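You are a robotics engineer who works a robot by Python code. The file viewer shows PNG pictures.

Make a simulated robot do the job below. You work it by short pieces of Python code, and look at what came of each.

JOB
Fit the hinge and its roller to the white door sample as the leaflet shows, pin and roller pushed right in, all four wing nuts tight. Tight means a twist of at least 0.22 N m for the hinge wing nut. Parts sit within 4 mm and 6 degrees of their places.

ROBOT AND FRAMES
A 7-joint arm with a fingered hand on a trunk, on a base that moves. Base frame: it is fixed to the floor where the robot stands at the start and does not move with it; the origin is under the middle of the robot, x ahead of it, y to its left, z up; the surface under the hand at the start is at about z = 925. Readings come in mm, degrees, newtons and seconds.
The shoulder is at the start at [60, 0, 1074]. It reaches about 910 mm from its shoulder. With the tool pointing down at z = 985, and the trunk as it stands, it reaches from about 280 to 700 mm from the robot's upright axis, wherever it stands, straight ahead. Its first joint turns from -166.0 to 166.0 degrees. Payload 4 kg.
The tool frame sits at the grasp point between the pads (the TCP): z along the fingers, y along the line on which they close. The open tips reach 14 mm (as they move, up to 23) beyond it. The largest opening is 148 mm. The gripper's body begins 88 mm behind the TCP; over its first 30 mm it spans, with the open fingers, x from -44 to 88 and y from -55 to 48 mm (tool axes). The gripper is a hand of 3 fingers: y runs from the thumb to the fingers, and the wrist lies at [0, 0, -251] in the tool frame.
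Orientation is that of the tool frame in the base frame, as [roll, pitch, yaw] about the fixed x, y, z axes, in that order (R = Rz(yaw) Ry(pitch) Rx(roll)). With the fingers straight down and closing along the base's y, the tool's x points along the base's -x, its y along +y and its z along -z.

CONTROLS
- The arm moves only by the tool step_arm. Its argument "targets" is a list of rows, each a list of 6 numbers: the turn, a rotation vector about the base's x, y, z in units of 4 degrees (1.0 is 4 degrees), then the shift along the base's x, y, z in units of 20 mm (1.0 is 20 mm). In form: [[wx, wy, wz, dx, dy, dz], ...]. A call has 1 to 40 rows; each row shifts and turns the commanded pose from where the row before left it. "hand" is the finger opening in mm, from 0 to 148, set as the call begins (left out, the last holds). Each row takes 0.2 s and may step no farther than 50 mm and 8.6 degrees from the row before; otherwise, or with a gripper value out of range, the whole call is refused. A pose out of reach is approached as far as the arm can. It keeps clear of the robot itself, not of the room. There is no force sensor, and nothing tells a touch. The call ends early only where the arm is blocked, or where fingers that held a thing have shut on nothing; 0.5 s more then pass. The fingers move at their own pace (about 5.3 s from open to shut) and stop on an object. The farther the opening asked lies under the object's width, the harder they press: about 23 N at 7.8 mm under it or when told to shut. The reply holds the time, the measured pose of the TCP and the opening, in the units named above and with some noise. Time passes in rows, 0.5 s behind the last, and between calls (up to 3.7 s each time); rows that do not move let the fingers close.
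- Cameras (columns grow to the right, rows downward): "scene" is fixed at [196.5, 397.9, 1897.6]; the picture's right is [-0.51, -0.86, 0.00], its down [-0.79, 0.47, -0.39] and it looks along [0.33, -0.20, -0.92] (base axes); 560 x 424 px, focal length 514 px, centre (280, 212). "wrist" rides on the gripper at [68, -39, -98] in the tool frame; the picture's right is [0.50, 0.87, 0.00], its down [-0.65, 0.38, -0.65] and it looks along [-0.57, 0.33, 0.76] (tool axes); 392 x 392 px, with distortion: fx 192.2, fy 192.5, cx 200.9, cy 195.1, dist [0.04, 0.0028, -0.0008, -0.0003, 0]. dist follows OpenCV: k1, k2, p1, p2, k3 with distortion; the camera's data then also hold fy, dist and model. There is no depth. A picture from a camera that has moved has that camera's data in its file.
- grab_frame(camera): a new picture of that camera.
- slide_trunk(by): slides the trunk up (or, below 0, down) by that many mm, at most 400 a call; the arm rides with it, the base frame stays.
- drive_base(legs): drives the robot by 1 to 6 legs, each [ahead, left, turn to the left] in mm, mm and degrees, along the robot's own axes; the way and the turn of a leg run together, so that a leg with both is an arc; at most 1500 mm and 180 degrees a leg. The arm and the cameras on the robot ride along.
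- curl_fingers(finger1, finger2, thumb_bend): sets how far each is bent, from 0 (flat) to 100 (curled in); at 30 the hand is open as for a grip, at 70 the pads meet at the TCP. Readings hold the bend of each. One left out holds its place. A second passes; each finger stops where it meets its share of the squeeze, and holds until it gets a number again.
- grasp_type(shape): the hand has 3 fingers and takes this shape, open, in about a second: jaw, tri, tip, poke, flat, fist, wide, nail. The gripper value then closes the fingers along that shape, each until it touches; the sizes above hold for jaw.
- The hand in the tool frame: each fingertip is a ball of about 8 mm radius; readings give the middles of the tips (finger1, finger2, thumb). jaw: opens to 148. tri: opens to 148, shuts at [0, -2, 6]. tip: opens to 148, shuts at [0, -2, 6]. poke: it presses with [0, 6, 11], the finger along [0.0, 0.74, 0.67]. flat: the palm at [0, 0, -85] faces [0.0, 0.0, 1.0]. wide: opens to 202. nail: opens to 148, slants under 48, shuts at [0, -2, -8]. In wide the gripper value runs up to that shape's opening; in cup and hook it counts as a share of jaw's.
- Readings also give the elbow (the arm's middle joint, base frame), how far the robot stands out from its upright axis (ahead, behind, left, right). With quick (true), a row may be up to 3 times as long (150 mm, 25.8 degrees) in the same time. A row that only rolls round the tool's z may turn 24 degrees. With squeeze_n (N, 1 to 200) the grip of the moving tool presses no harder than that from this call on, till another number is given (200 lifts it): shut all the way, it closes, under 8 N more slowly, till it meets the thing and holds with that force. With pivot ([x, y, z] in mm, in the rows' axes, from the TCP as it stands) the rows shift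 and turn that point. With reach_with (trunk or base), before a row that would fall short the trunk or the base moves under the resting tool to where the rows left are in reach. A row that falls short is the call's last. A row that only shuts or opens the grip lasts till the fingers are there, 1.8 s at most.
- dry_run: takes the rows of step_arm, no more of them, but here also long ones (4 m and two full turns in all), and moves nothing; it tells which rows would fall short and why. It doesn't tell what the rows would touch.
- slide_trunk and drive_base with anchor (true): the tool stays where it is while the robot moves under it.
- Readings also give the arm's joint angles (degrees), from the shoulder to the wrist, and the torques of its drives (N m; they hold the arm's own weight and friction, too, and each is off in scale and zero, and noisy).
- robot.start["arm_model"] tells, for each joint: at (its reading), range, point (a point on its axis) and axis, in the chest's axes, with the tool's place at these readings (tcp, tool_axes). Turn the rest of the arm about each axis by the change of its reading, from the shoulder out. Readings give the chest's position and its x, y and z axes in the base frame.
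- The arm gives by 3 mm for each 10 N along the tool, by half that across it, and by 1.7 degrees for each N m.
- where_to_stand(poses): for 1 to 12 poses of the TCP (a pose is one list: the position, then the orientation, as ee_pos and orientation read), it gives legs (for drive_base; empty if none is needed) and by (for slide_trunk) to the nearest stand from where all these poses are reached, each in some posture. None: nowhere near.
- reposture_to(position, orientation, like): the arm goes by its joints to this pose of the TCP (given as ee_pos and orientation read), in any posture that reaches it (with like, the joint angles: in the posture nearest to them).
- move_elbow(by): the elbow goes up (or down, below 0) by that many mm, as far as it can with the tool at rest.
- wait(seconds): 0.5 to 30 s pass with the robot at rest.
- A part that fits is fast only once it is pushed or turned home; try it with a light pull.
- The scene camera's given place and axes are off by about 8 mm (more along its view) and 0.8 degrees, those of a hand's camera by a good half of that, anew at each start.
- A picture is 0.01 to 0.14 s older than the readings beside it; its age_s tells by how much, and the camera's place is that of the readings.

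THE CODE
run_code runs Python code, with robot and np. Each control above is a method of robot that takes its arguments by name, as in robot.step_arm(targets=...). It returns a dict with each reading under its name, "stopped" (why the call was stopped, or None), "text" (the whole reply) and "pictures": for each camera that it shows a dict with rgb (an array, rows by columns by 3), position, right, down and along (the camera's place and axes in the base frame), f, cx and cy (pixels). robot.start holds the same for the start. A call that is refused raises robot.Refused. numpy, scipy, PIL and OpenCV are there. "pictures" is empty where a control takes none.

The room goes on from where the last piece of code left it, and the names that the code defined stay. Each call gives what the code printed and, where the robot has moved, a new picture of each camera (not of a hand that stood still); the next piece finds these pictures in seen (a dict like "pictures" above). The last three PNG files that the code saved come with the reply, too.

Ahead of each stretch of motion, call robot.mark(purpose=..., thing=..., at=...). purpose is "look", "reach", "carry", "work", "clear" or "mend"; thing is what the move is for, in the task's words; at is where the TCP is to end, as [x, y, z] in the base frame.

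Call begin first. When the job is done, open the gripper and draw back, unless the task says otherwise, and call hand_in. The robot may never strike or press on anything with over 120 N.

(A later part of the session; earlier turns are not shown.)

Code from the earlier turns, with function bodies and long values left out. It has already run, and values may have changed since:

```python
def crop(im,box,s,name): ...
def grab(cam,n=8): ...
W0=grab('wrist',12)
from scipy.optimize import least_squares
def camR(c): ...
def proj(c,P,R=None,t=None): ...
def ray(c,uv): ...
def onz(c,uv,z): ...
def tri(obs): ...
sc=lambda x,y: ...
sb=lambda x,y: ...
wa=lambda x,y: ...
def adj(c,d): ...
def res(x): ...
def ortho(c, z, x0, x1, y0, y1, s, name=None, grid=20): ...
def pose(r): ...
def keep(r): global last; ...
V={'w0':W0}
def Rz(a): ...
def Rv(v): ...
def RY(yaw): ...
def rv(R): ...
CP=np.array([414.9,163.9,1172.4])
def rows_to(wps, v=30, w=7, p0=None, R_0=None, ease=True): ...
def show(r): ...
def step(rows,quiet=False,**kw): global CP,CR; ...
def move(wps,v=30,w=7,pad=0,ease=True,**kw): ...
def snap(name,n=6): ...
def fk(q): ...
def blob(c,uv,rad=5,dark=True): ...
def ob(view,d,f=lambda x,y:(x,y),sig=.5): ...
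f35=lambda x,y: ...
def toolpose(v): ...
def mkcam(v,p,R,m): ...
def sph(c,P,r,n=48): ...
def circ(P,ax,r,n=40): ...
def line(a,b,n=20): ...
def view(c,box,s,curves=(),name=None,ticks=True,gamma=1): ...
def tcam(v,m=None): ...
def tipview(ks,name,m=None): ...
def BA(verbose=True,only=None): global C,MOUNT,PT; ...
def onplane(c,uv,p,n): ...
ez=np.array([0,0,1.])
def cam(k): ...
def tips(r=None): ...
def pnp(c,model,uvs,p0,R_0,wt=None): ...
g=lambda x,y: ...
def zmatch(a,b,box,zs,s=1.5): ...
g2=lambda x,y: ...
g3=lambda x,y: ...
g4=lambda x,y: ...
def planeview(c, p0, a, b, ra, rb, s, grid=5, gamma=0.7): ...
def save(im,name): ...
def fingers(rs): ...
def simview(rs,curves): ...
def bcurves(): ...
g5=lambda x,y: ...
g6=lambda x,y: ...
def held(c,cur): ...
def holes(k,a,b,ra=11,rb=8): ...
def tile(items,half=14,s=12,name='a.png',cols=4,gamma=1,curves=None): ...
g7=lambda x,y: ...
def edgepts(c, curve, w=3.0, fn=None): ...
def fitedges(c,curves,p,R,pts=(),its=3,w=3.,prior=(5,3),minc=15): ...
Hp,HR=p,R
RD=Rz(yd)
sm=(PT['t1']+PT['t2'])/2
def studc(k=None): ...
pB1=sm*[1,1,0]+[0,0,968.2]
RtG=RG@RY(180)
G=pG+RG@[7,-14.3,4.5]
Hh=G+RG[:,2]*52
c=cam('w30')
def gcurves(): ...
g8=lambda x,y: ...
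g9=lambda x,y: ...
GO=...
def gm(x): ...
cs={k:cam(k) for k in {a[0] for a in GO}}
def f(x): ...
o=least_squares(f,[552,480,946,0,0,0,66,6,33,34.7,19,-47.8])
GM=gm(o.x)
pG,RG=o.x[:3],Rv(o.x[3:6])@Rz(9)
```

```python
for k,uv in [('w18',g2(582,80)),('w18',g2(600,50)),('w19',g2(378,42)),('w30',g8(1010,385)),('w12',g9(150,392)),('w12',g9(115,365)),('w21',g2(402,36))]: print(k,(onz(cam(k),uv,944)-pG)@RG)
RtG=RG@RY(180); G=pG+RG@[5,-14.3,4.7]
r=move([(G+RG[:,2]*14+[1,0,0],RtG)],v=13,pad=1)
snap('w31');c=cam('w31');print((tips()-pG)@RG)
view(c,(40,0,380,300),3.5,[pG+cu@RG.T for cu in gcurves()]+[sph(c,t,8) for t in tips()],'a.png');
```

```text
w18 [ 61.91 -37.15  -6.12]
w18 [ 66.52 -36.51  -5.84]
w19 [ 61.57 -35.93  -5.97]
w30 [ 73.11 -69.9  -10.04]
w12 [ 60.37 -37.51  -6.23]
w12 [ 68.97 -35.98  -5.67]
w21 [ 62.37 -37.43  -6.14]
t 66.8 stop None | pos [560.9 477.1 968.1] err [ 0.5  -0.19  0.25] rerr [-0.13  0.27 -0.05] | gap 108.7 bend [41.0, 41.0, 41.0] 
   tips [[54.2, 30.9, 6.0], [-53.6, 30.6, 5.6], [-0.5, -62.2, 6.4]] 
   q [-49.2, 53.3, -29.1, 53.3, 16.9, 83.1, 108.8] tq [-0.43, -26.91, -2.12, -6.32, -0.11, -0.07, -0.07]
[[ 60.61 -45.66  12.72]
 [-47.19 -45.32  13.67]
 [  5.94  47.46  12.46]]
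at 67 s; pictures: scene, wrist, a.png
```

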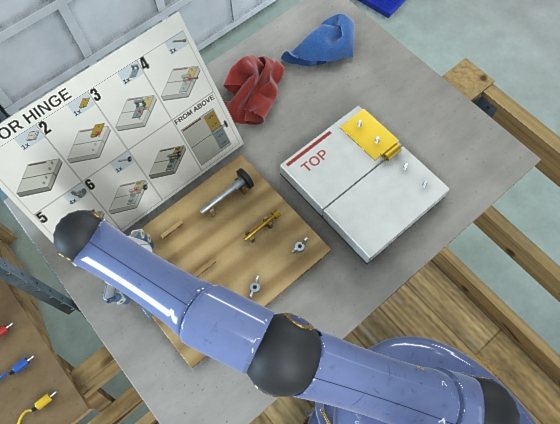

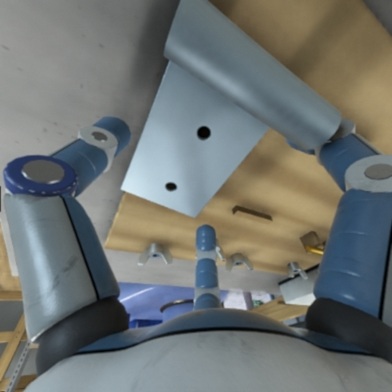

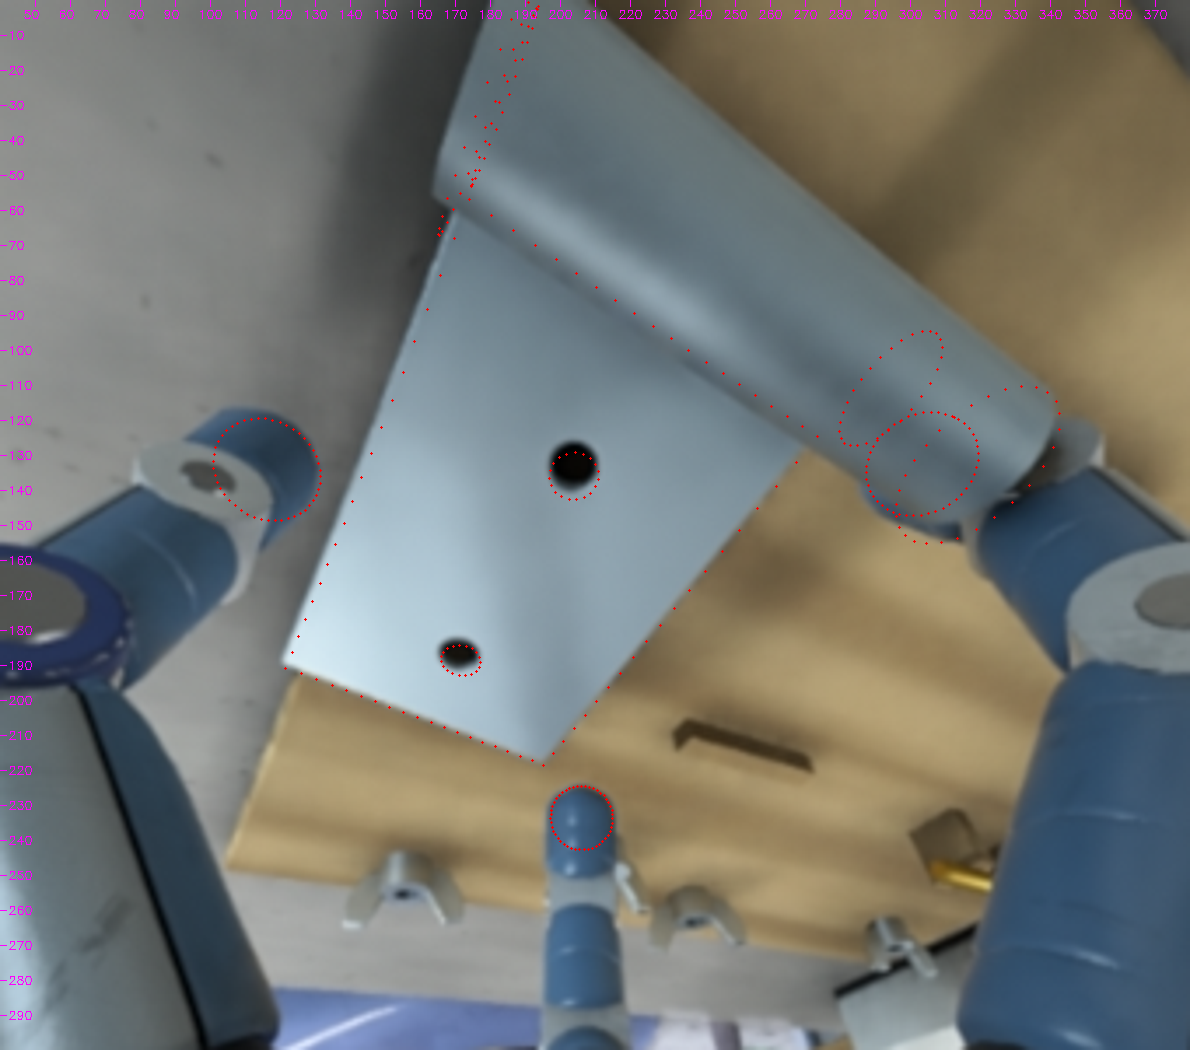

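```python
g10=lambda x,y:(40+x/3.5,y/3.5)
GM['gNR']=np.array([-48,-34.5,0]);GM['gNL']=np.array([-48,34.5,0])
def cyl_res(c,uvs,p,a,rad): 
    out=[]
    for uv in uvs:
        d=ray(c,uv);nv=np.cross(d,a);out.append(abs((p-c['position'])@nv)/np.linalg.norm(nv)-rad)
    return np.array(out)
def rim_res(c,uvs,p,a,rad):
    cu=proj(c,circ(p,a,rad,400)); return np.array([np.min(np.linalg.norm(cu-uv,axis=1)) for uv in uvs])
def gfit(c,pts,tube,edges,rimL,p0,R_0,rad=10.,tz=37):
    def f(x):
        R=Rv(x[3:])@R_0;p=p0+x[:3]
        r=[(proj(c,p+R@GM[k])[0]-uv)/(.25 if k[1]=='h' else .5) for k,uv in pts.items()]
        r.append(cyl_res(c,tube,p+R@[66.3,0,tz],R[:,1],rad)/.7)
        for s,uvs in edges.items(): r.append(cyl_res(c,uvs,p+R@[0,s*34.5,0],R[:,0],0)/.3)
        r.append(rim_res(c,rimL,p+R@[66.3,34.5,tz],R[:,1],rad)/1.)
        r+=[x[:3]/5,x[3:]/3]
        return np.concatenate(r)
    o=least_squares(f,np.zeros(6),diff_step=None);print('cost',o.cost,o.x,o.fun)
    return p0+o.x[:3],Rv(o.x[3:])@R_0
pG30,RG30=gfit(cam('w30'),{k:uv for v,k,uv,s in GO if v=='w30'},[g8(700,85),g8(950,295),g8(620,228),g8(850,412)],{1:[g8(540,240)],-1:[g8(820,420)]},[g8(556,185),g8(628,10)],pG,RG)
pG31,RG31=gfit(c,{'gh1':blob(V['w31'],g10(573,465),10),'gh2':blob(V['w31'],g10(458,652),8),'gNL':g10(282,661),'gNR':g10(541,763)},[g10(700,75),g10(1000,335),g10(520,252),g10(830,467)],{1:[g10(435,255)],-1:[g10(780,475)]},[g10(432,192),g10(480,20)],pG,RG)
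print((tips()-pG31)@RG31)
```

```text
cost 4.44533577190819 [ 0.05  0.59  1.23 -0.31  0.04  0.23] [-1.06  0.16  0.2  -0.01  0.49  0.61 -0.41 -1.26 -1.8   0.13 -0.84  0.42  0.65  0.69  0.46  0.05  0.01  0.12  0.25 -0.1   0.01  0.08]
cost 3.1944742014326635 [ 1.44  1.55  0.24 -0.74  0.23 -0.05] [-0.9   0.06 -0.01 -0.88 -0.74  0.37  1.16  0.42  0.03 -0.54 -0.34  0.63  0.98  0.65  0.3   0.24  0.29  0.31  0.05 -0.25  0.08 -0.02]
[[ 58.93 -47.06  12.02]
 [-48.87 -46.8   12.34]
 [  4.2   46.02  12.57]]
at 67 s; pictures: none, as the robot has not moved
```

```python
pG,RG=pG31+[0,0,.3],RG31
RtG=RG@RY(180); G=pG+RG@[4.5,-14.3,4.5]
r=move([(G,RtG)],v=6,pad=1)
snap('w32');print((tips()-pG)@RG)
r=step([[0]*6]*6,hand=84,squeeze_n=7.5)
snap('w33');print((tips()-pG)@RG)
for k,nm in(('w32','a.png'),('w33','b.png')):
    c=cam(k);view(c,(80,20,380,270),3.5,[pG+cu@RG.T for cu in gcurves()]+[sph(c,t,8) for t in tips(V[k]['r'])],nm);
```

```text
t 68.2 stop None | pos [559.  475.8 955.6] err [-1.06 -1.11  1.12] rerr [0.18 0.29 0.21] | gap 108.7 bend [41.0, 41.0, 41.0] 
   tips [[54.2, 30.9, 6.0], [-53.6, 30.6, 5.6], [-0.5, -62.2, 6.4]] 
   q [-49.3, 54.3, -29.0, 53.9, 16.9, 82.0, 108.9] tq [-0.45, -25.77, -2.01, -6.35, -0.01, -0.07, -0.02]
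[[ 57.57 -46.03  -0.91]
 [-50.23 -46.22  -0.08]
 [  2.45  46.82  -0.76]]
t 70.3 stop None | pos [559.1 475.7 955.2] err [-0.96 -1.21  0.72] rerr [0.09 0.18 0.02] | gap 85.7 bend [49.0, 49.0, 45.0] 
   tips [[39.9, 25.1, 6.4], [-41.0, 24.6, 5.2], [0.3, -55.4, 6.1]] 
   q [-49.3, 54.3, -29.0, 53.9, 16.9, 82.0, 109.0] tq [-0.79, -26.61, -1.86, -6.53, 0.14, -0.08, -0.09]
[[ 43.26 -40.51  -1.55]
 [-37.64 -40.08  -0.13]
 [  3.59  39.96  -0.99]]
at 70 s; pictures: scene, wrist, a.png, b.png
```

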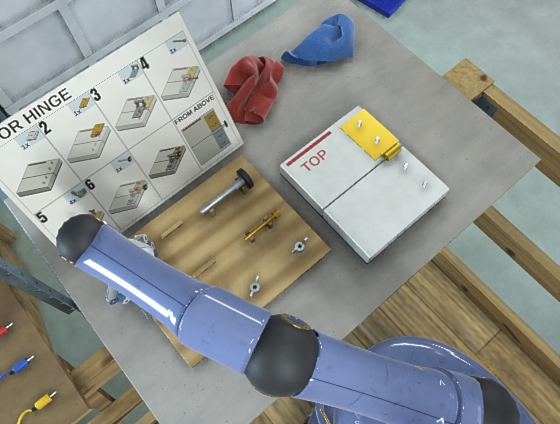

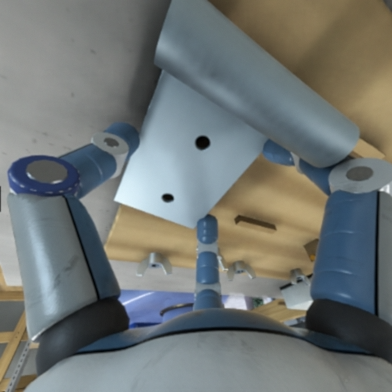

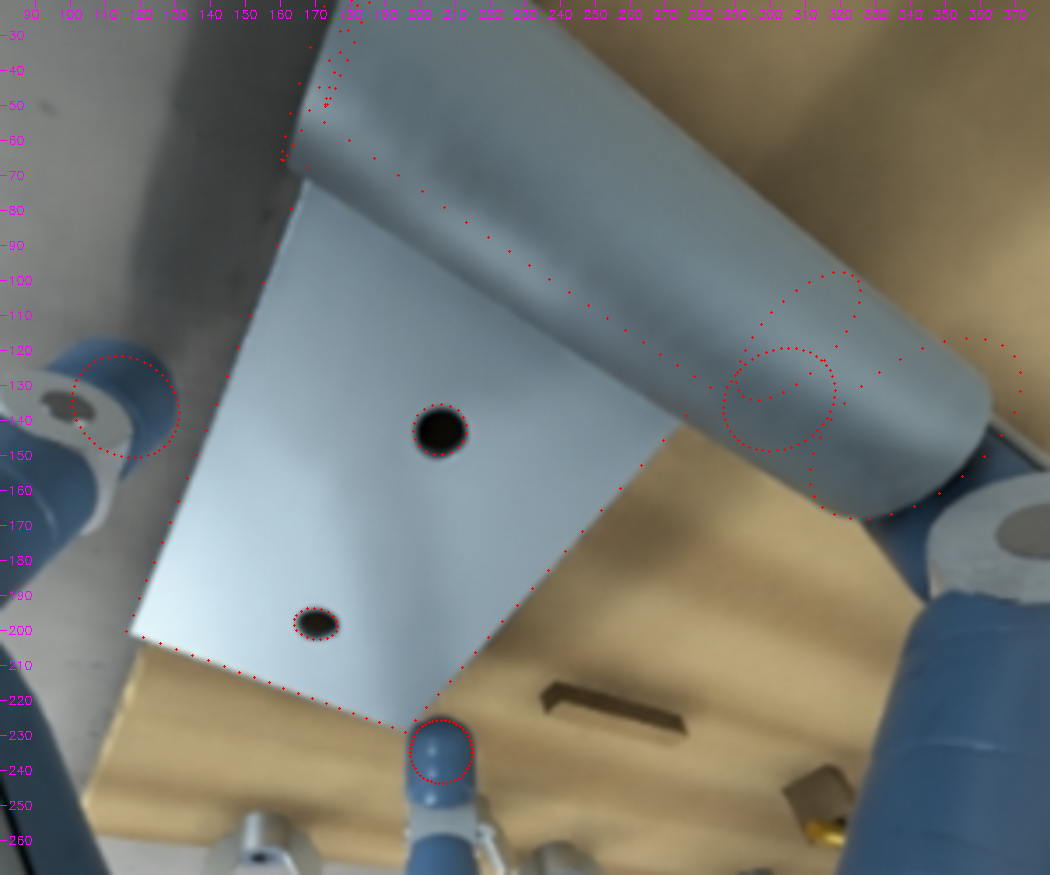

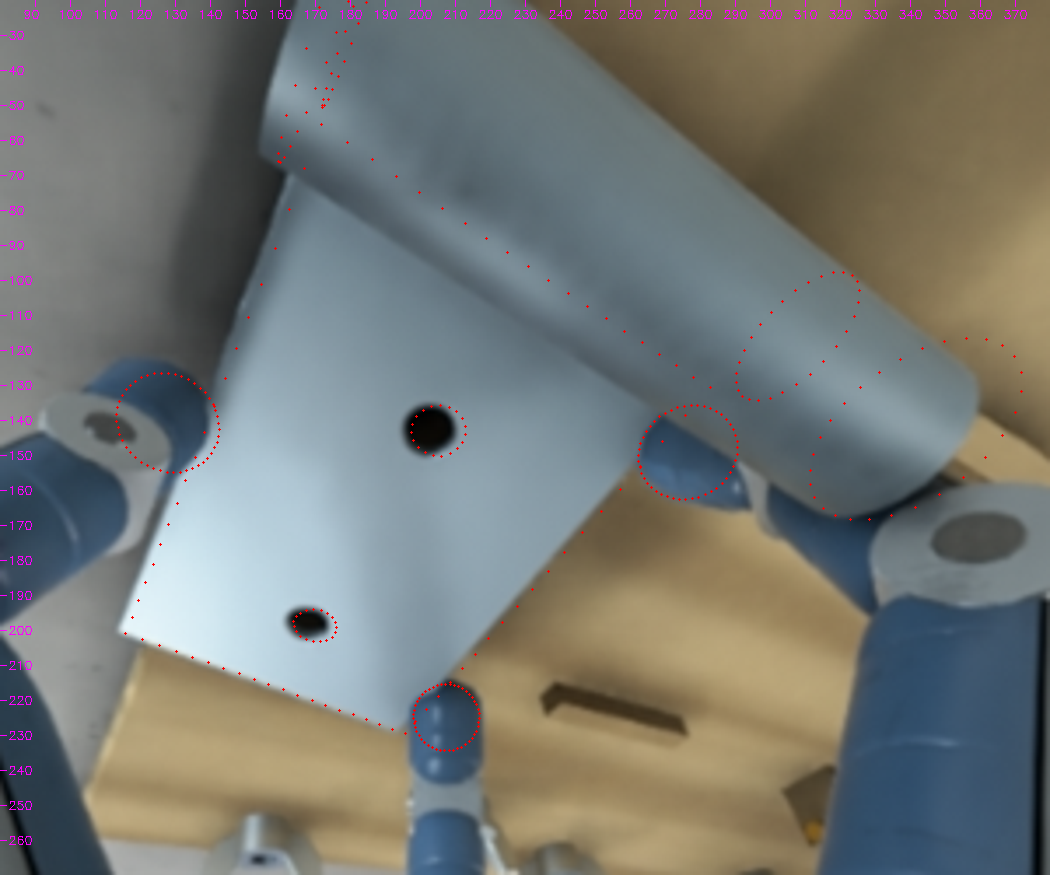

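```python
robot.mark(purpose='carry',thing='grey hinge leaf',at=(CP+[0,0,12]).tolist())
r=step([[0]*6]*2+[[0,0,0,0,0,.3]]*2,hand=80,squeeze_n=9)
snap('w34');print((tips()-pG)@RG)
save(np.hstack([view(cam(k),(90,30,370,260),2.8) for k in('w33','w34')]),'a.png')
for k in('w33','w34'): print(holes(k,(202.5,142.5),(167.5,198)).ravel())
```

```text
t 71.8 stop stopped in row 4: the held thing left the tool; the commanded pose is now the measured one | pos [558.6 476.  966.4] err [-1.46 -0.91 -0.08] rerr [0.19 0.19 0.11] | gap 75.7 bend [50.0, 50.0, 49.0] 
   tips [[38.6, 22.7, 6.4], [-38.9, 22.6, 5.7], [0.2, -45.5, 5.8]] 
   q [-49.2, 53.6, -29.1, 52.9, 16.7, 83.5, 109.0] tq [-0.12, -25.83, -1.98, -6.59, -0.02, 0.02, -0.05]
time: 71.8
ee_pos: [558.6, 476.0, 966.4]
orientation: [171.9, 2.8, 7.9]
finger_gap: 75.7
shape: jaw
bend: [50.0, 50.0, 49.0]
fingertips: [[38.6, 22.7, 6.4], [-38.9, 22.6, 5.7], [0.2, -45.5, 5.8]]
joint angles: [-49.2, 53.6, -29.1, 52.9, 16.7, 83.5, 109.0]
joint torques: [-0.12, -25.83, -1.98, -6.59, -0.02, 0.02, -0.05]
elbow: [280.2, 361.0, 1247.5]
joints allow a turn about the tool's z of: [70.0, -300.0]
trunk travel left (down, up): [-509.0, 81.0]
robot x, y, heading: [21.4, 148.3, 0.0]
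stands out: [632.0, 307.0, 418.0, 270.0]
chest position: [19.5, 150.4, 1074.2]
chest axes: [[1.0, 0.0014, -0.0001], [-0.0014, 1.0, -0.0002], [0.0001, 0.0002, 1.0]]
stopped in row 4: the held thing left the tool; the commanded pose is now the measured one
[[ 41.03 -39.28   9.53]
 [-36.47 -39.39  10.42]
 [  2.46  28.81  10.47]]
[202.59 142.66 167.87 197.94]
[197.19 131.14 165.06 185.89]
at 72 s; pictures: scene, wrist, a.png
```

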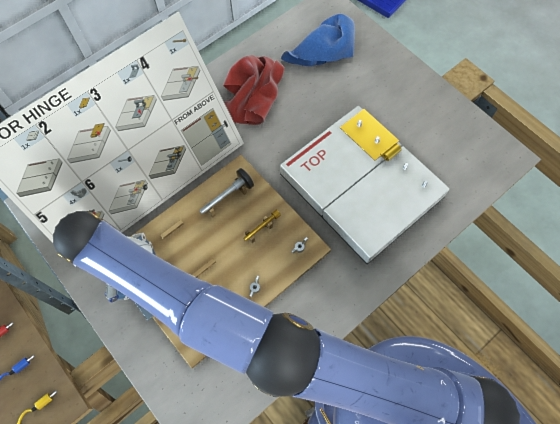

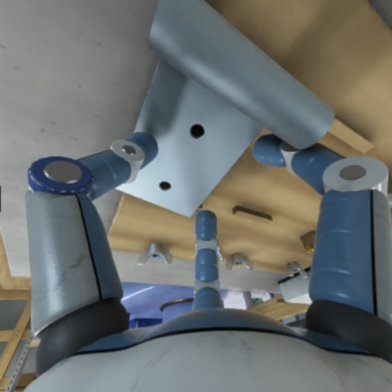

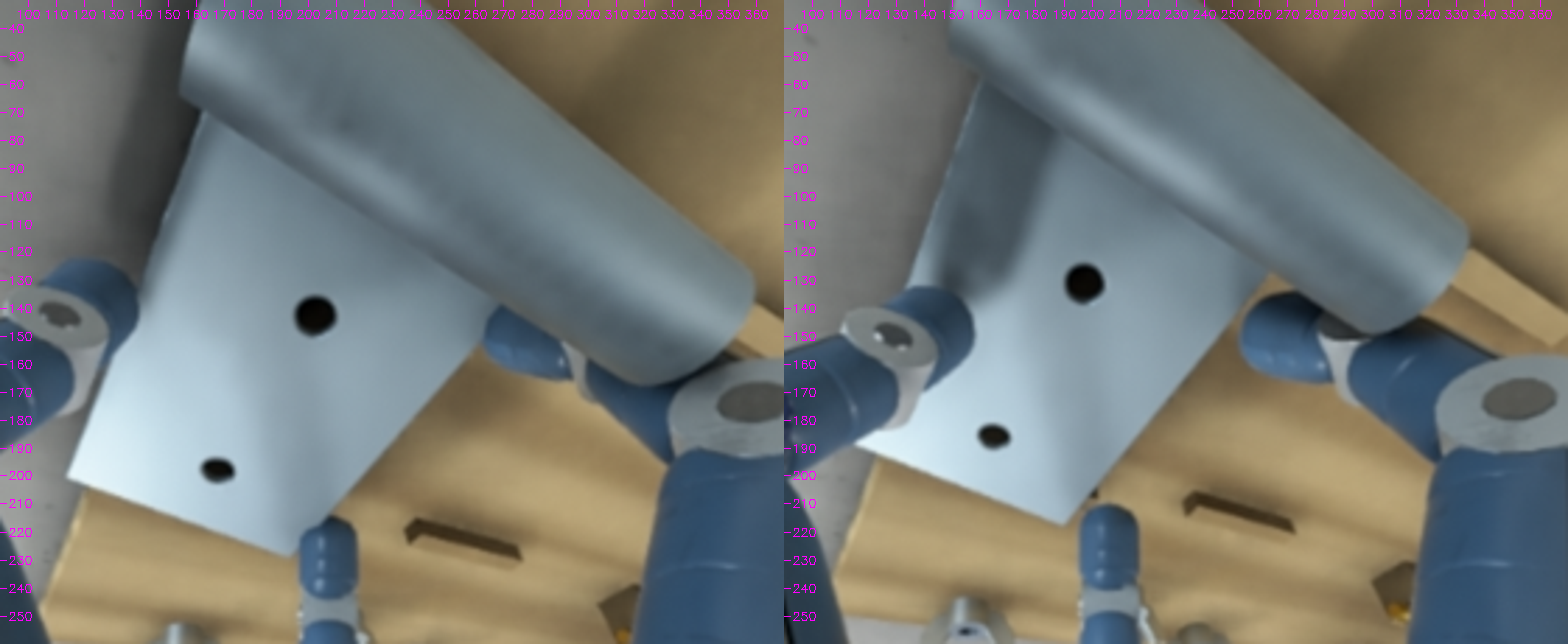

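```python
CP,CR=pose(last)
def ptfit(c,pts,edges,p0,R_0,extra=None):
    def f(x):
        R=Rv(x[3:])@R_0;p=p0+x[:3]
        r=[(proj(c,p+R@np.array(m,float))[0]-uv)/s for m,uv,s in pts]
        for (m,a),uvs in edges: r.append(cyl_res(c,uvs,p+R@np.array(m,float),R@np.array(a,float),0)/.2)
        if extra: r.append(extra(p,R))
        r+=[x[:3]/5,x[3:]/5]
        return np.concatenate(r)
    o=least_squares(f,np.zeros(6));print('  cost',round(o.cost,1),'sd',np.sqrt(np.diag(np.linalg.inv(o.jac.T@o.jac))))
    return p0+o.x[:3],Rv(o.x[3:])@R_0
ct=tcam(W0);RF=np.diag([1.,-1,-1])
gec=[line([40,34.3,0],[12,34.3,0],12),line([-35,34.3,0],[-45,34.3,0],5),line([-47.7,31,0],[-47.7,-26,0],20),line([28,-34.3,0],[-24,-34.3,0],20)]
for k,a,b in (('w30',(204.6,117.4),(174.9,164)),('w31',(203.7,132.9),(170.9,186.3)),('w32',(206,143.5),(170.5,198)),('w33',(202.5,142.5),(167.5,198)),('w34',(197,131),(165,186))):
    hh=holes(k,a,b);c=cam(k)
    p0=c['tR'].T@(pG-c['tp']);Ri=c['tR'].T@RG
    pts=[(np.array([25.75,0,-1.2]),hh[0],.15),(np.array([-25.75,0,-1.2]),hh[1],.15)]
    p0=p0+onplane(ct,hh[0],p0,Ri[:,2])-(p0+Ri@pts[0][0])
    cu=gec if k!='w34' else [line([45,34.3,0],[25,34.3,0],12),line([-47.7,25,0],[-47.7,-26,0],20),gec[3]]
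    p,R,e_,sd=fitedges(tcam(V[k]),cu,p0,Ri,pts);print(k,p,rv(R@RF.T),round(e_,2),sd,'base',c['tp']+c['tR']@p,rv(c['tR']@R@Rz(9).T))
    print(((np.array(V[k]['r']['fingertips'])-p)@R).ravel())
pG34,RG34=c['tp']+c['tR']@p,c['tR']@R
bec=[line([45,34.3,0],[5,34.3,0],15),line([-35,34.3,0],[-50,34.3,0],5),line([47.7,31,0],[47.7,-28,0],20),line([30,-34.3,0],[-28,-34.3,0],20)]
p,R,e_,sd=fitedges(tcam(V['w24']),bec,Hp,HR,[(np.array([25.75,0,-1.2]),(208.5,132.5),.15),(np.array([-25.75,0,-1.2]),(171.05,191.3),.15)]);print('brass',p,rv(R@RF.T),e_,sd)
view(cam('w34'),(240,90,392,210),8,name='a.png',gamma=.7);view(cam('w33'),(240,90,392,210),8,name='b.png',gamma=.7);
```

```text
w30 [ -5.84 -14.15  53.48] [-0.89  0.72  2.5 ] 0.09 [0.23 0.07 0.38 0.53 0.32 0.13] base [552.33 488.92 949.57] [-8.    1.41 -0.91]
[ 62.55 -43.09  46.02 -45.15 -47.51  47.75   3.85  47.52  47.76]
w31 [ -4.29 -15.37  18.  ] [-0.26  0.1  -0.16] 0.02 [0.18 0.05 0.25 0.39 0.19 0.11] base [553.69 489.9  948.62] [-8.26  1.27 -0.84]
[ 58.39 -46.48  11.68 -49.41 -45.89  12.28   3.94  46.77  11.8 ]
w32 [ -4.72 -13.89   5.4 ] [ 0.16  0.33 -0.09] 0.09 [0.19 0.05 0.23 0.35 0.17 0.11] base [552.76 489.03 948.22] [-8.23  1.28 -0.82]
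[ 58.84 -44.89  -0.82 -48.95 -44.41   0.2    4.29  48.3   -1.16]
w33 [ -4.98 -15.98   4.87] [-0.01  0.34 -0.01] 0.09 [0.18 0.07 0.22 0.35 0.17 0.11] base [552.35 491.   948.07] [-8.47  1.17 -1.04]
[ 44.87 -41.09  -1.8  -36.02 -40.58  -0.12   5.28  39.42  -1.25]
w34 [ -4.54 -20.16  16.09] [-0.12  0.66  0.28] 0.09 [0.22 0.1  0.32 0.46 0.19 0.19] base [551.34 493.68 948.15] [-8.45  0.89 -1.15]
[ 43.46 -42.66   9.11 -34.03 -42.95  10.7    4.73  25.35  10.29]
brass [  3.38 -16.79   5.24] [-2.74  1.09  0.23] 0.09895542573577137 [0.1  0.1  0.49 1.12 0.46 0.1 ]
at 72 s; pictures: a.png, b.png
```

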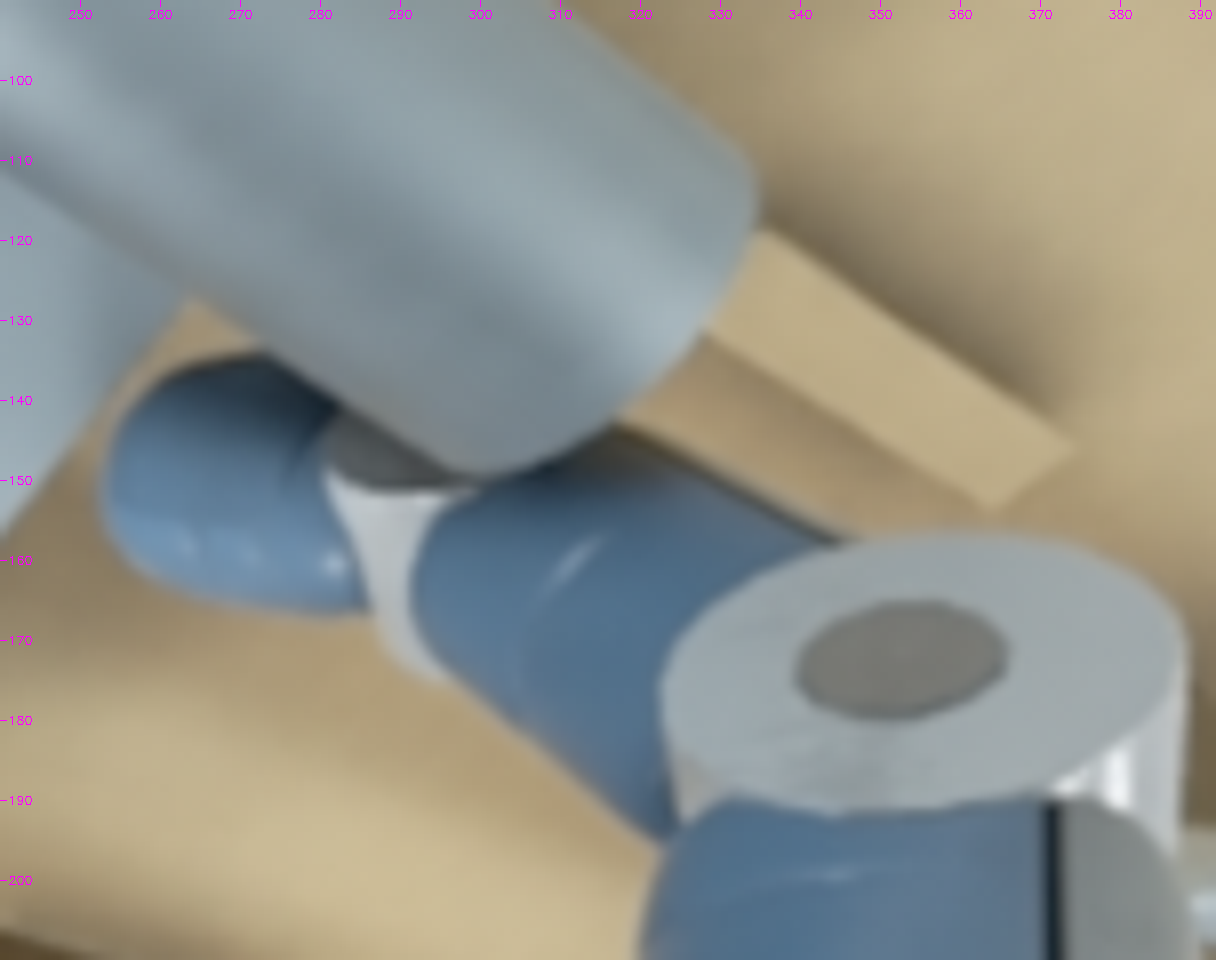

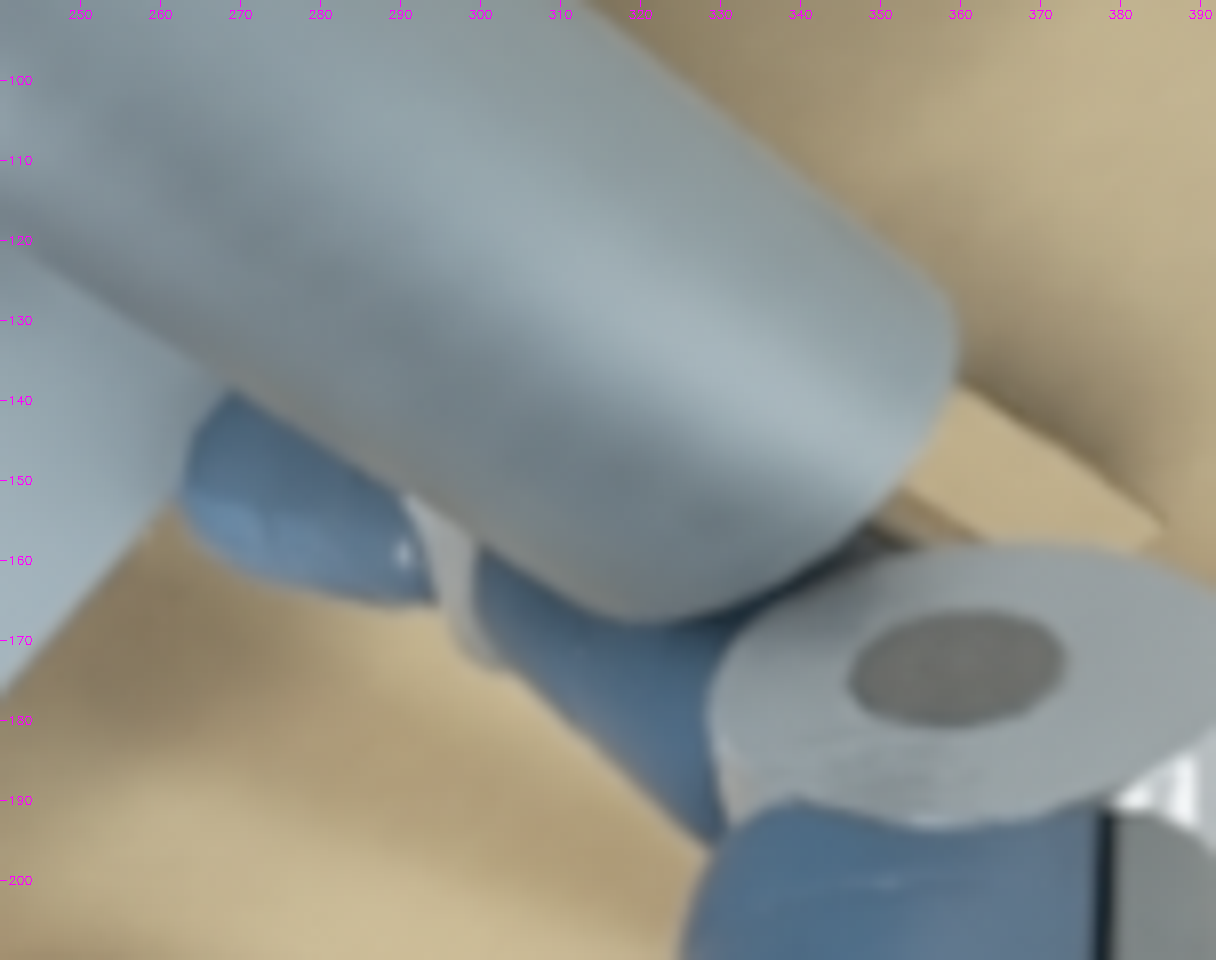

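```python
pG,RG=pG34,Rv([-8.45,1.1,-1.1])@Rz(9)
RtG=RG@RY(180); G=pG+RG@[4.3,-14.6,2.7]
robot.mark(purpose='mend',thing='grey hinge leaf',at=G.tolist())
r=step([[0,0,0,0,0,.03]]*3+rows_to([(G+RG[:,2]*13,RtG),(G,None)],v=5,p0=CP+[0,0,1.8])+[[0]*6],hand=106,squeeze_n=200)
snap('w35');print((tips()-pG)@RG)
def gpose(k,cu=None,pr=None):
    c=cam(k);p0=c['tR'].T@(pG-c['tp']);Ri=c['tR'].T@RG
    if pr: p0,Ri=pr
    m=[np.array([25.75,0,-1.2]),np.array([-25.75,0,-1.2])];a,b=proj(ct,[p0+Ri@x for x in m]);hh=holes(k,a,b)
    p0=p0+onplane(ct,hh[0],p0+Ri@m[0],Ri[:,2])-(p0+Ri@m[0])
    p,R,e_,sd=fitedges(tcam(V[k]),cu or gec,p0,Ri,[(m[0],hh[0],.15),(m[1],hh[1],.15)]);print(k,hh.ravel(),p,rv(R@RF.T),round(e_,2),'base',c['tp']+c['tR']@p,rv(c['tR']@R@Rz(9).T))
    return p,R
gpose('w35');
```

```text
t 74.9 stop None | pos [558.7 480.8 952.5] err [ 1.02  0.45 -0.23] rerr [-0.31  0.04  0.08] | gap 104.4 bend [42.0, 41.0, 42.0] 
   tips [[52.1, 31.7, 5.8], [-53.4, 29.2, 5.7], [-0.5, -61.7, 5.7]] 
   q [-50.0, 54.4, -29.0, 54.0, 16.6, 81.6, 109.7] tq [0.0, -25.79, -2.03, -6.91, -0.01, -0.1, -0.08]
[[ 57.52 -45.93  -3.13]
 [-47.99 -43.57  -2.92]
 [  4.79  47.4   -3.46]]
w35 [206.34 144.41 170.8  199.59] [ -4.58 -13.69   4.05] [-0.1   0.05 -0.04] 0.09 base [551.19 493.4  947.12] [-8.84  1.08 -0.96]
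at 75 s; pictures: scene, wrist
```

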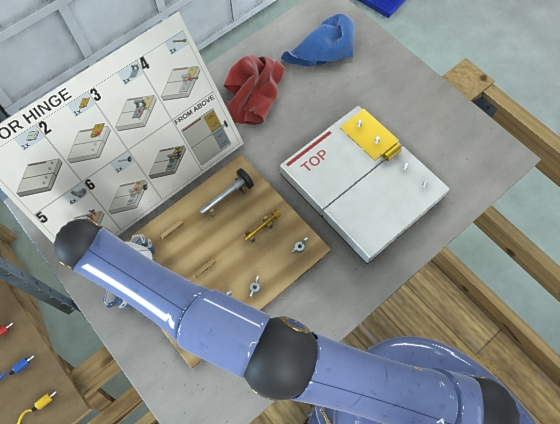

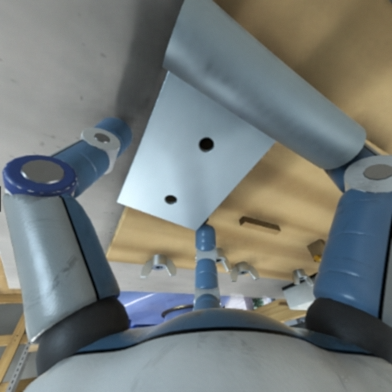

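```python
r=step([[0,0,0,0,0,-.02]]+[[0]*6]*6,hand=74,squeeze_n=7.8)
snap('w36');gpose('w36')
if not r['stopped']:
    r=step([[0]*6]*3,squeeze_n=11)
    snap('w37');Hp,HR=gpose('w37')
save(np.hstack([view(cam(k),(90,30,370,260),2.8) for k in('w36','w37')]),'a.png')
```

```text
t 77.1 stop None | pos [556.7 479.4 954.3] err [-0.98 -0.95  1.97] rerr [-0.42  0.12 -0.01] | gap 87.1 bend [49.0, 48.0, 45.0] 
   tips [[40.5, 24.0, 6.4], [-41.7, 24.5, 5.2], [-0.4, -56.0, 6.4]] 
   q [-49.9, 54.3, -29.0, 54.1, 16.6, 81.7, 109.7] tq [-0.59, -23.59, -1.1, -6.5, 0.49, -0.58, -0.06]
w36 [202.92 141.67 168.46 197.94] [ -4.25 -16.1    4.35] [-0.62  0.2  -0.68] 0.1 base [550.42 494.9  948.2 ] [-9.35  1.03 -0.46]
t 77.8 stop None | pos [557.7 480.2 953.9] err [ 0.02 -0.15  1.57] rerr [-0.1  -0.03 -0.03] | gap 85.6 bend [50.0, 49.0, 45.0] 
   tips [[39.1, 24.1, 4.7], [-40.2, 23.4, 6.0], [0.0, -57.1, 6.1]] 
   q [-50.0, 54.1, -29.0, 54.6, 16.7, 81.1, 109.6] tq [-1.19, -25.65, -1.51, -5.99, 0.36, -0.28, -0.08]
w37 [201.66 141.89 166.8  198.17] [ -4.43 -17.01   3.7 ] [-0.86  0.02 -0.05] 0.1 base [551.   496.75 947.21] [-9.33  0.88 -1.09]
at 78 s; pictures: scene, wrist, a.png
```

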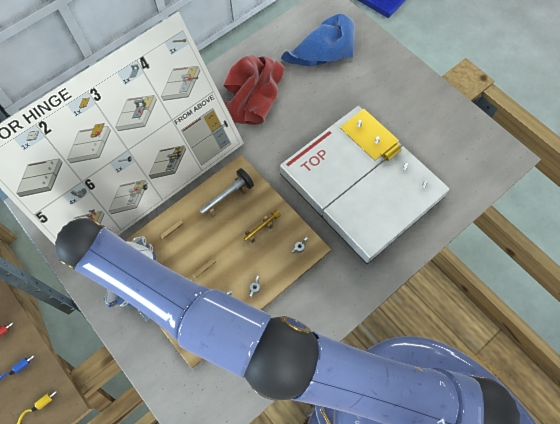

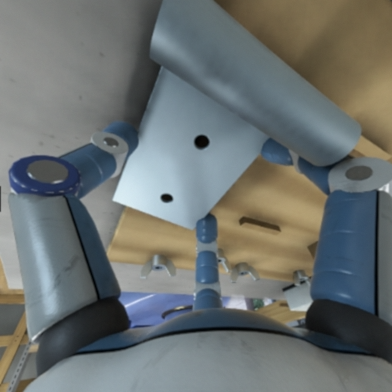

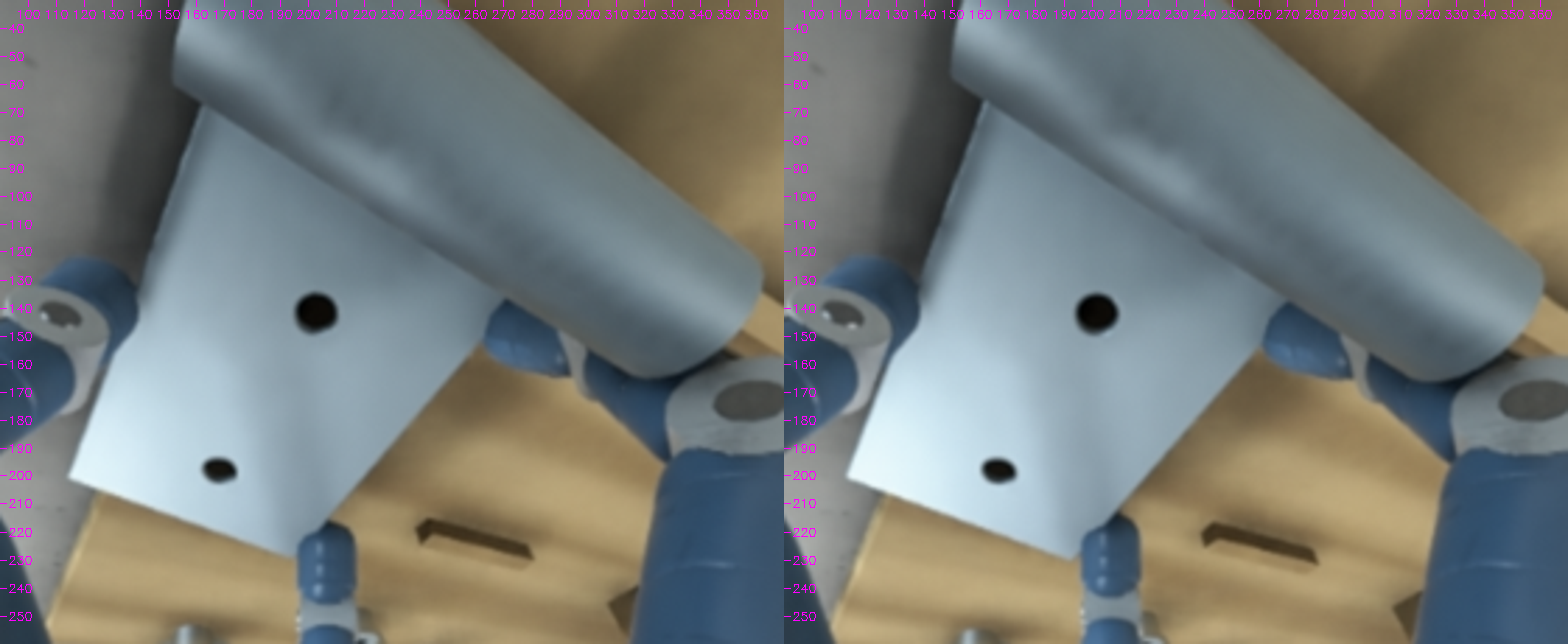

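```python
robot.mark(purpose='carry',thing='grey hinge leaf',at=(CP+[0,-6,14]).tolist())
r=move([(CP+[0,-1,7],None),(CP+[0,-6,14],None)],v=3.5,ease=False)
snap('w38');Hp,HR=gpose('w38',pr=(Hp,HR))
save(np.hstack([view(cam(k),(90,30,370,260),2.8) for k in('w37','w38')]),'a.png')
```

```text
t 79.3 stop None | pos [558.8 474.  967.4] err [ 1.12 -0.35  1.07] rerr [ 0.03 -0.22  0.07] | gap 69.5 bend [55.0, 54.0, 49.0] 
   tips [[31.4, 19.0, 4.8], [-33.1, 19.7, 5.1], [0.2, -46.5, 5.9]] 
   q [-49.6, 52.9, -29.2, 54.4, 16.3, 82.3, 109.1] tq [-0.38, -26.86, -2.23, -6.42, 0.0, -0.01, -0.03]
w38 [202.44 134.38 167.49 190.4 ] [ -0.35 -18.32   5.22] [-2.08  2.27 -0.74] 0.12 base [556.1  492.37 958.88] [-10.13  -1.59  -0.14]
at 79 s; pictures: scene, wrist, a.png
```

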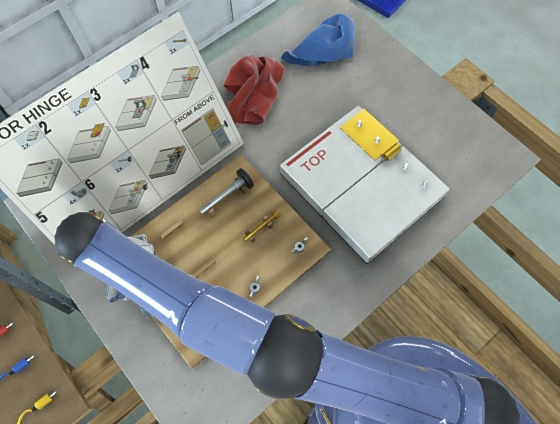

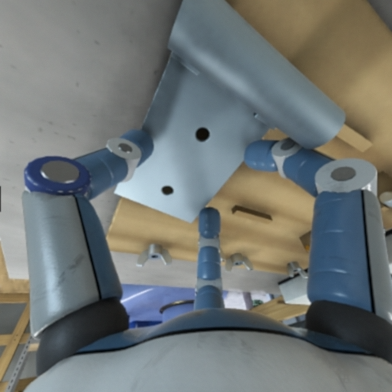

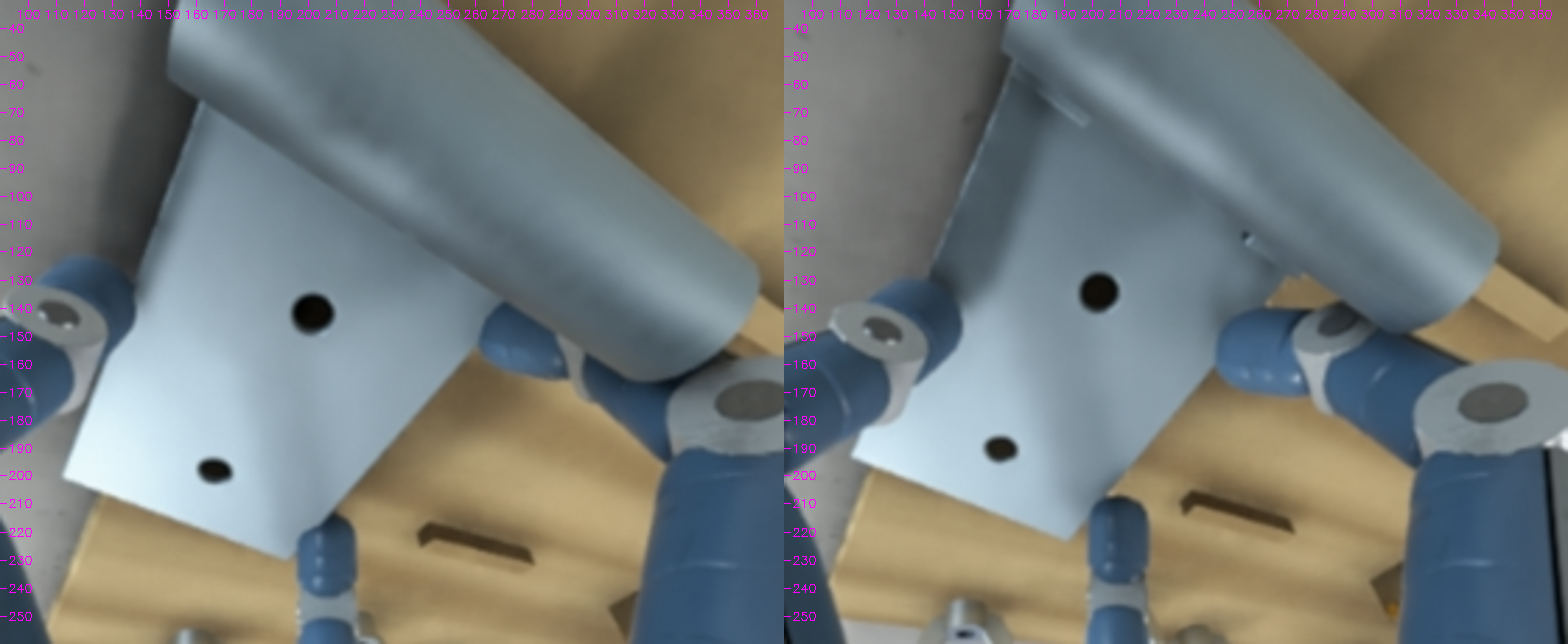

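```python
pG=np.array([551,494,947.5])
p,R=gpose('w38',cu=[line([48,34.3,0],[22,34.3,0],12),line([-47.7,28,0],[-47.7,-26,0],20),line([20,-34.3,0],[-15,-34.3,0],20)])
c=cam('w38');pG38,RG38=c['tp']+c['tR']@p,c['tR']@R;print((tips()-pG38)@RG38)
view(c,(80,0,380,270),3.5,[pG38+cu@RG38.T for cu in gcurves()]+[sph(c,t,8) for t in tips()],'a.png');
save(np.hstack([planeview(cam(k),np.array([552.04,488.08,947.64])-34.5*RG[:,1],RG[:,0],RG[:,2],(40,85),(-15,52),9) for k in('w11','w14','w17')]),'b.png')
```

```text
w38 [202.44 134.38 167.49 190.4 ] [ -4.3  -17.03  13.47] [ 0.24 -3.04  1.45] 0.1 base [552.24 489.37 951.05] [-8.63  3.84 -2.74]
[[ 35.61 -36.35  11.29]
 [-28.74 -38.71   7.54]
 [  2.85  28.32   8.19]]
at 79 s; pictures: a.png, b.png
```

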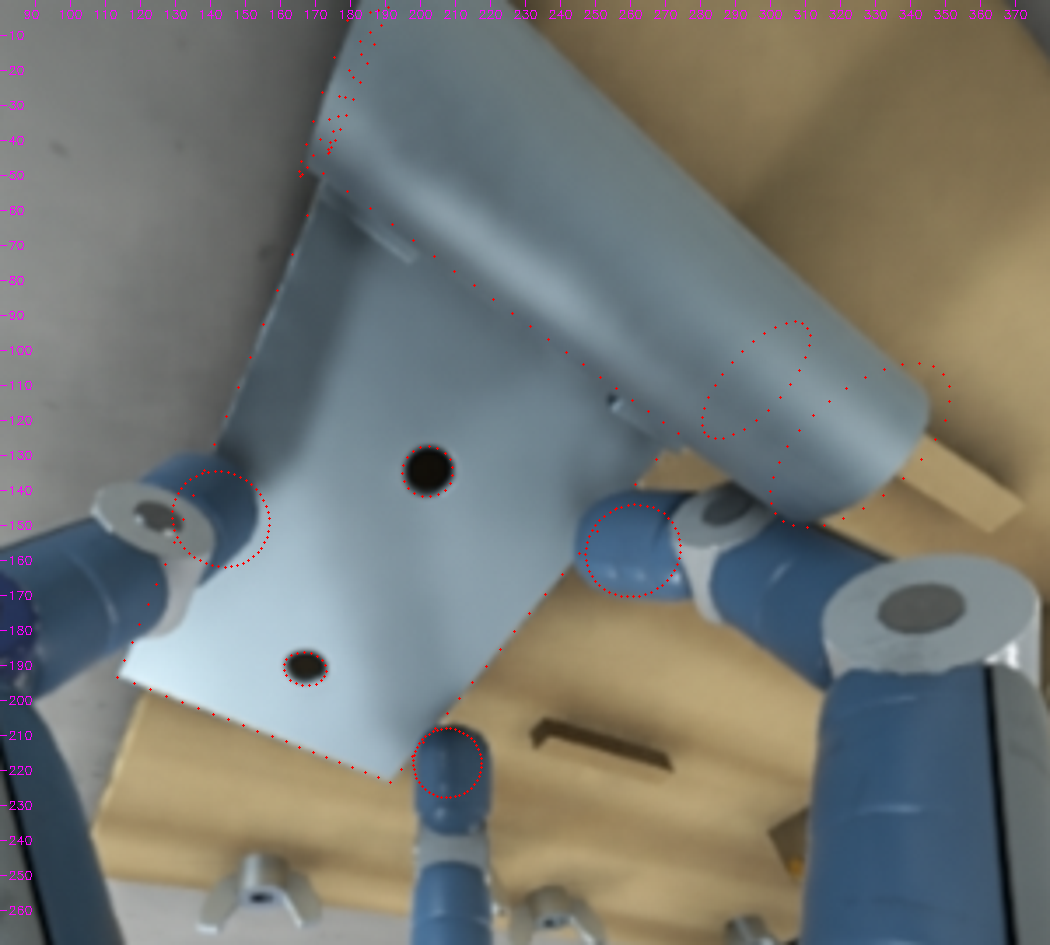

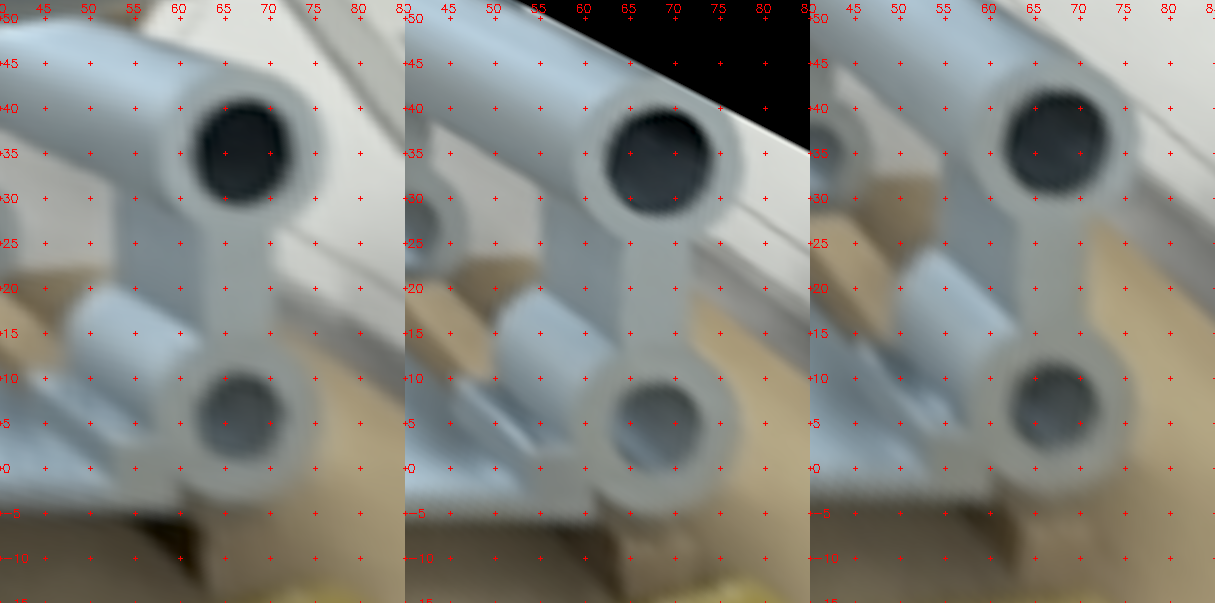

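```python
r=keep(robot.wait(seconds=.5));show(r)
snap('w39');c=cam('w39');g11=lambda x,y:(80+x/3.5,y/3.5)
hh=holes('w39',(202.4,134.4),(167.5,190.4));print(hh)
tube=[g11(600,85),g11(880,345),g11(500,295),g11(720,455)]
p,R=ptfit(cam('w38'),[([25.75,0,-1.2],(202.44,134.38),.2),([-25.75,0,-1.2],(167.49,190.4),.2),([-47.7,34.3,0],g11(117,679),.5),([-47.7,-34.3,0],g11(391,785),.5)],[(([0,34.3,0],[1,0,0]),[g11(318,190),g11(230,410)]),(([0,-34.3,0],[1,0,0]),[g11(560,582)])],pG38,RG38,lambda p,R:cyl_res(cam('w38'),tube,p+R@[66,0,37.3],R[:,1],9.35)/.5)
print(p,rv(R@Rz(9).T));print((tips()-p)@R)
view(c,(95,100,290,240),6,[sph(c,t,8) for t in tips()],'a.png',gamma=1.2);
```

```text
t 79.8 stop None | pos [558.7 474.1 967.5] err [ 1.02 -0.25  1.17] rerr [ 0.02 -0.12  0.07] | gap 72.4 bend [50.0, 51.0, 51.0] 
   tips [[38.7, 22.1, 5.7], [-38.4, 22.0, 5.7], [-0.4, -44.8, 6.6]] 
   q [-49.6, 52.9, -29.2, 54.4, 16.3, 82.4, 109.1] tq [-0.34, -25.74, -2.11, -6.62, -0.05, 0.03, -0.06]
[[201.72 132.41]
 [167.17 186.26]]
  cost 6.6 sd [0.19 0.15 0.33 0.6  0.31 0.16]
[552.47 489.39 951.5 ] [-9.34  3.99 -2.81]
[[ 42.74 -39.15  10.1 ]
 [-34.21 -41.11   5.75]
 [  1.95  26.68   7.44]]
at 80 s; pictures: scene, wrist, a.png
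```

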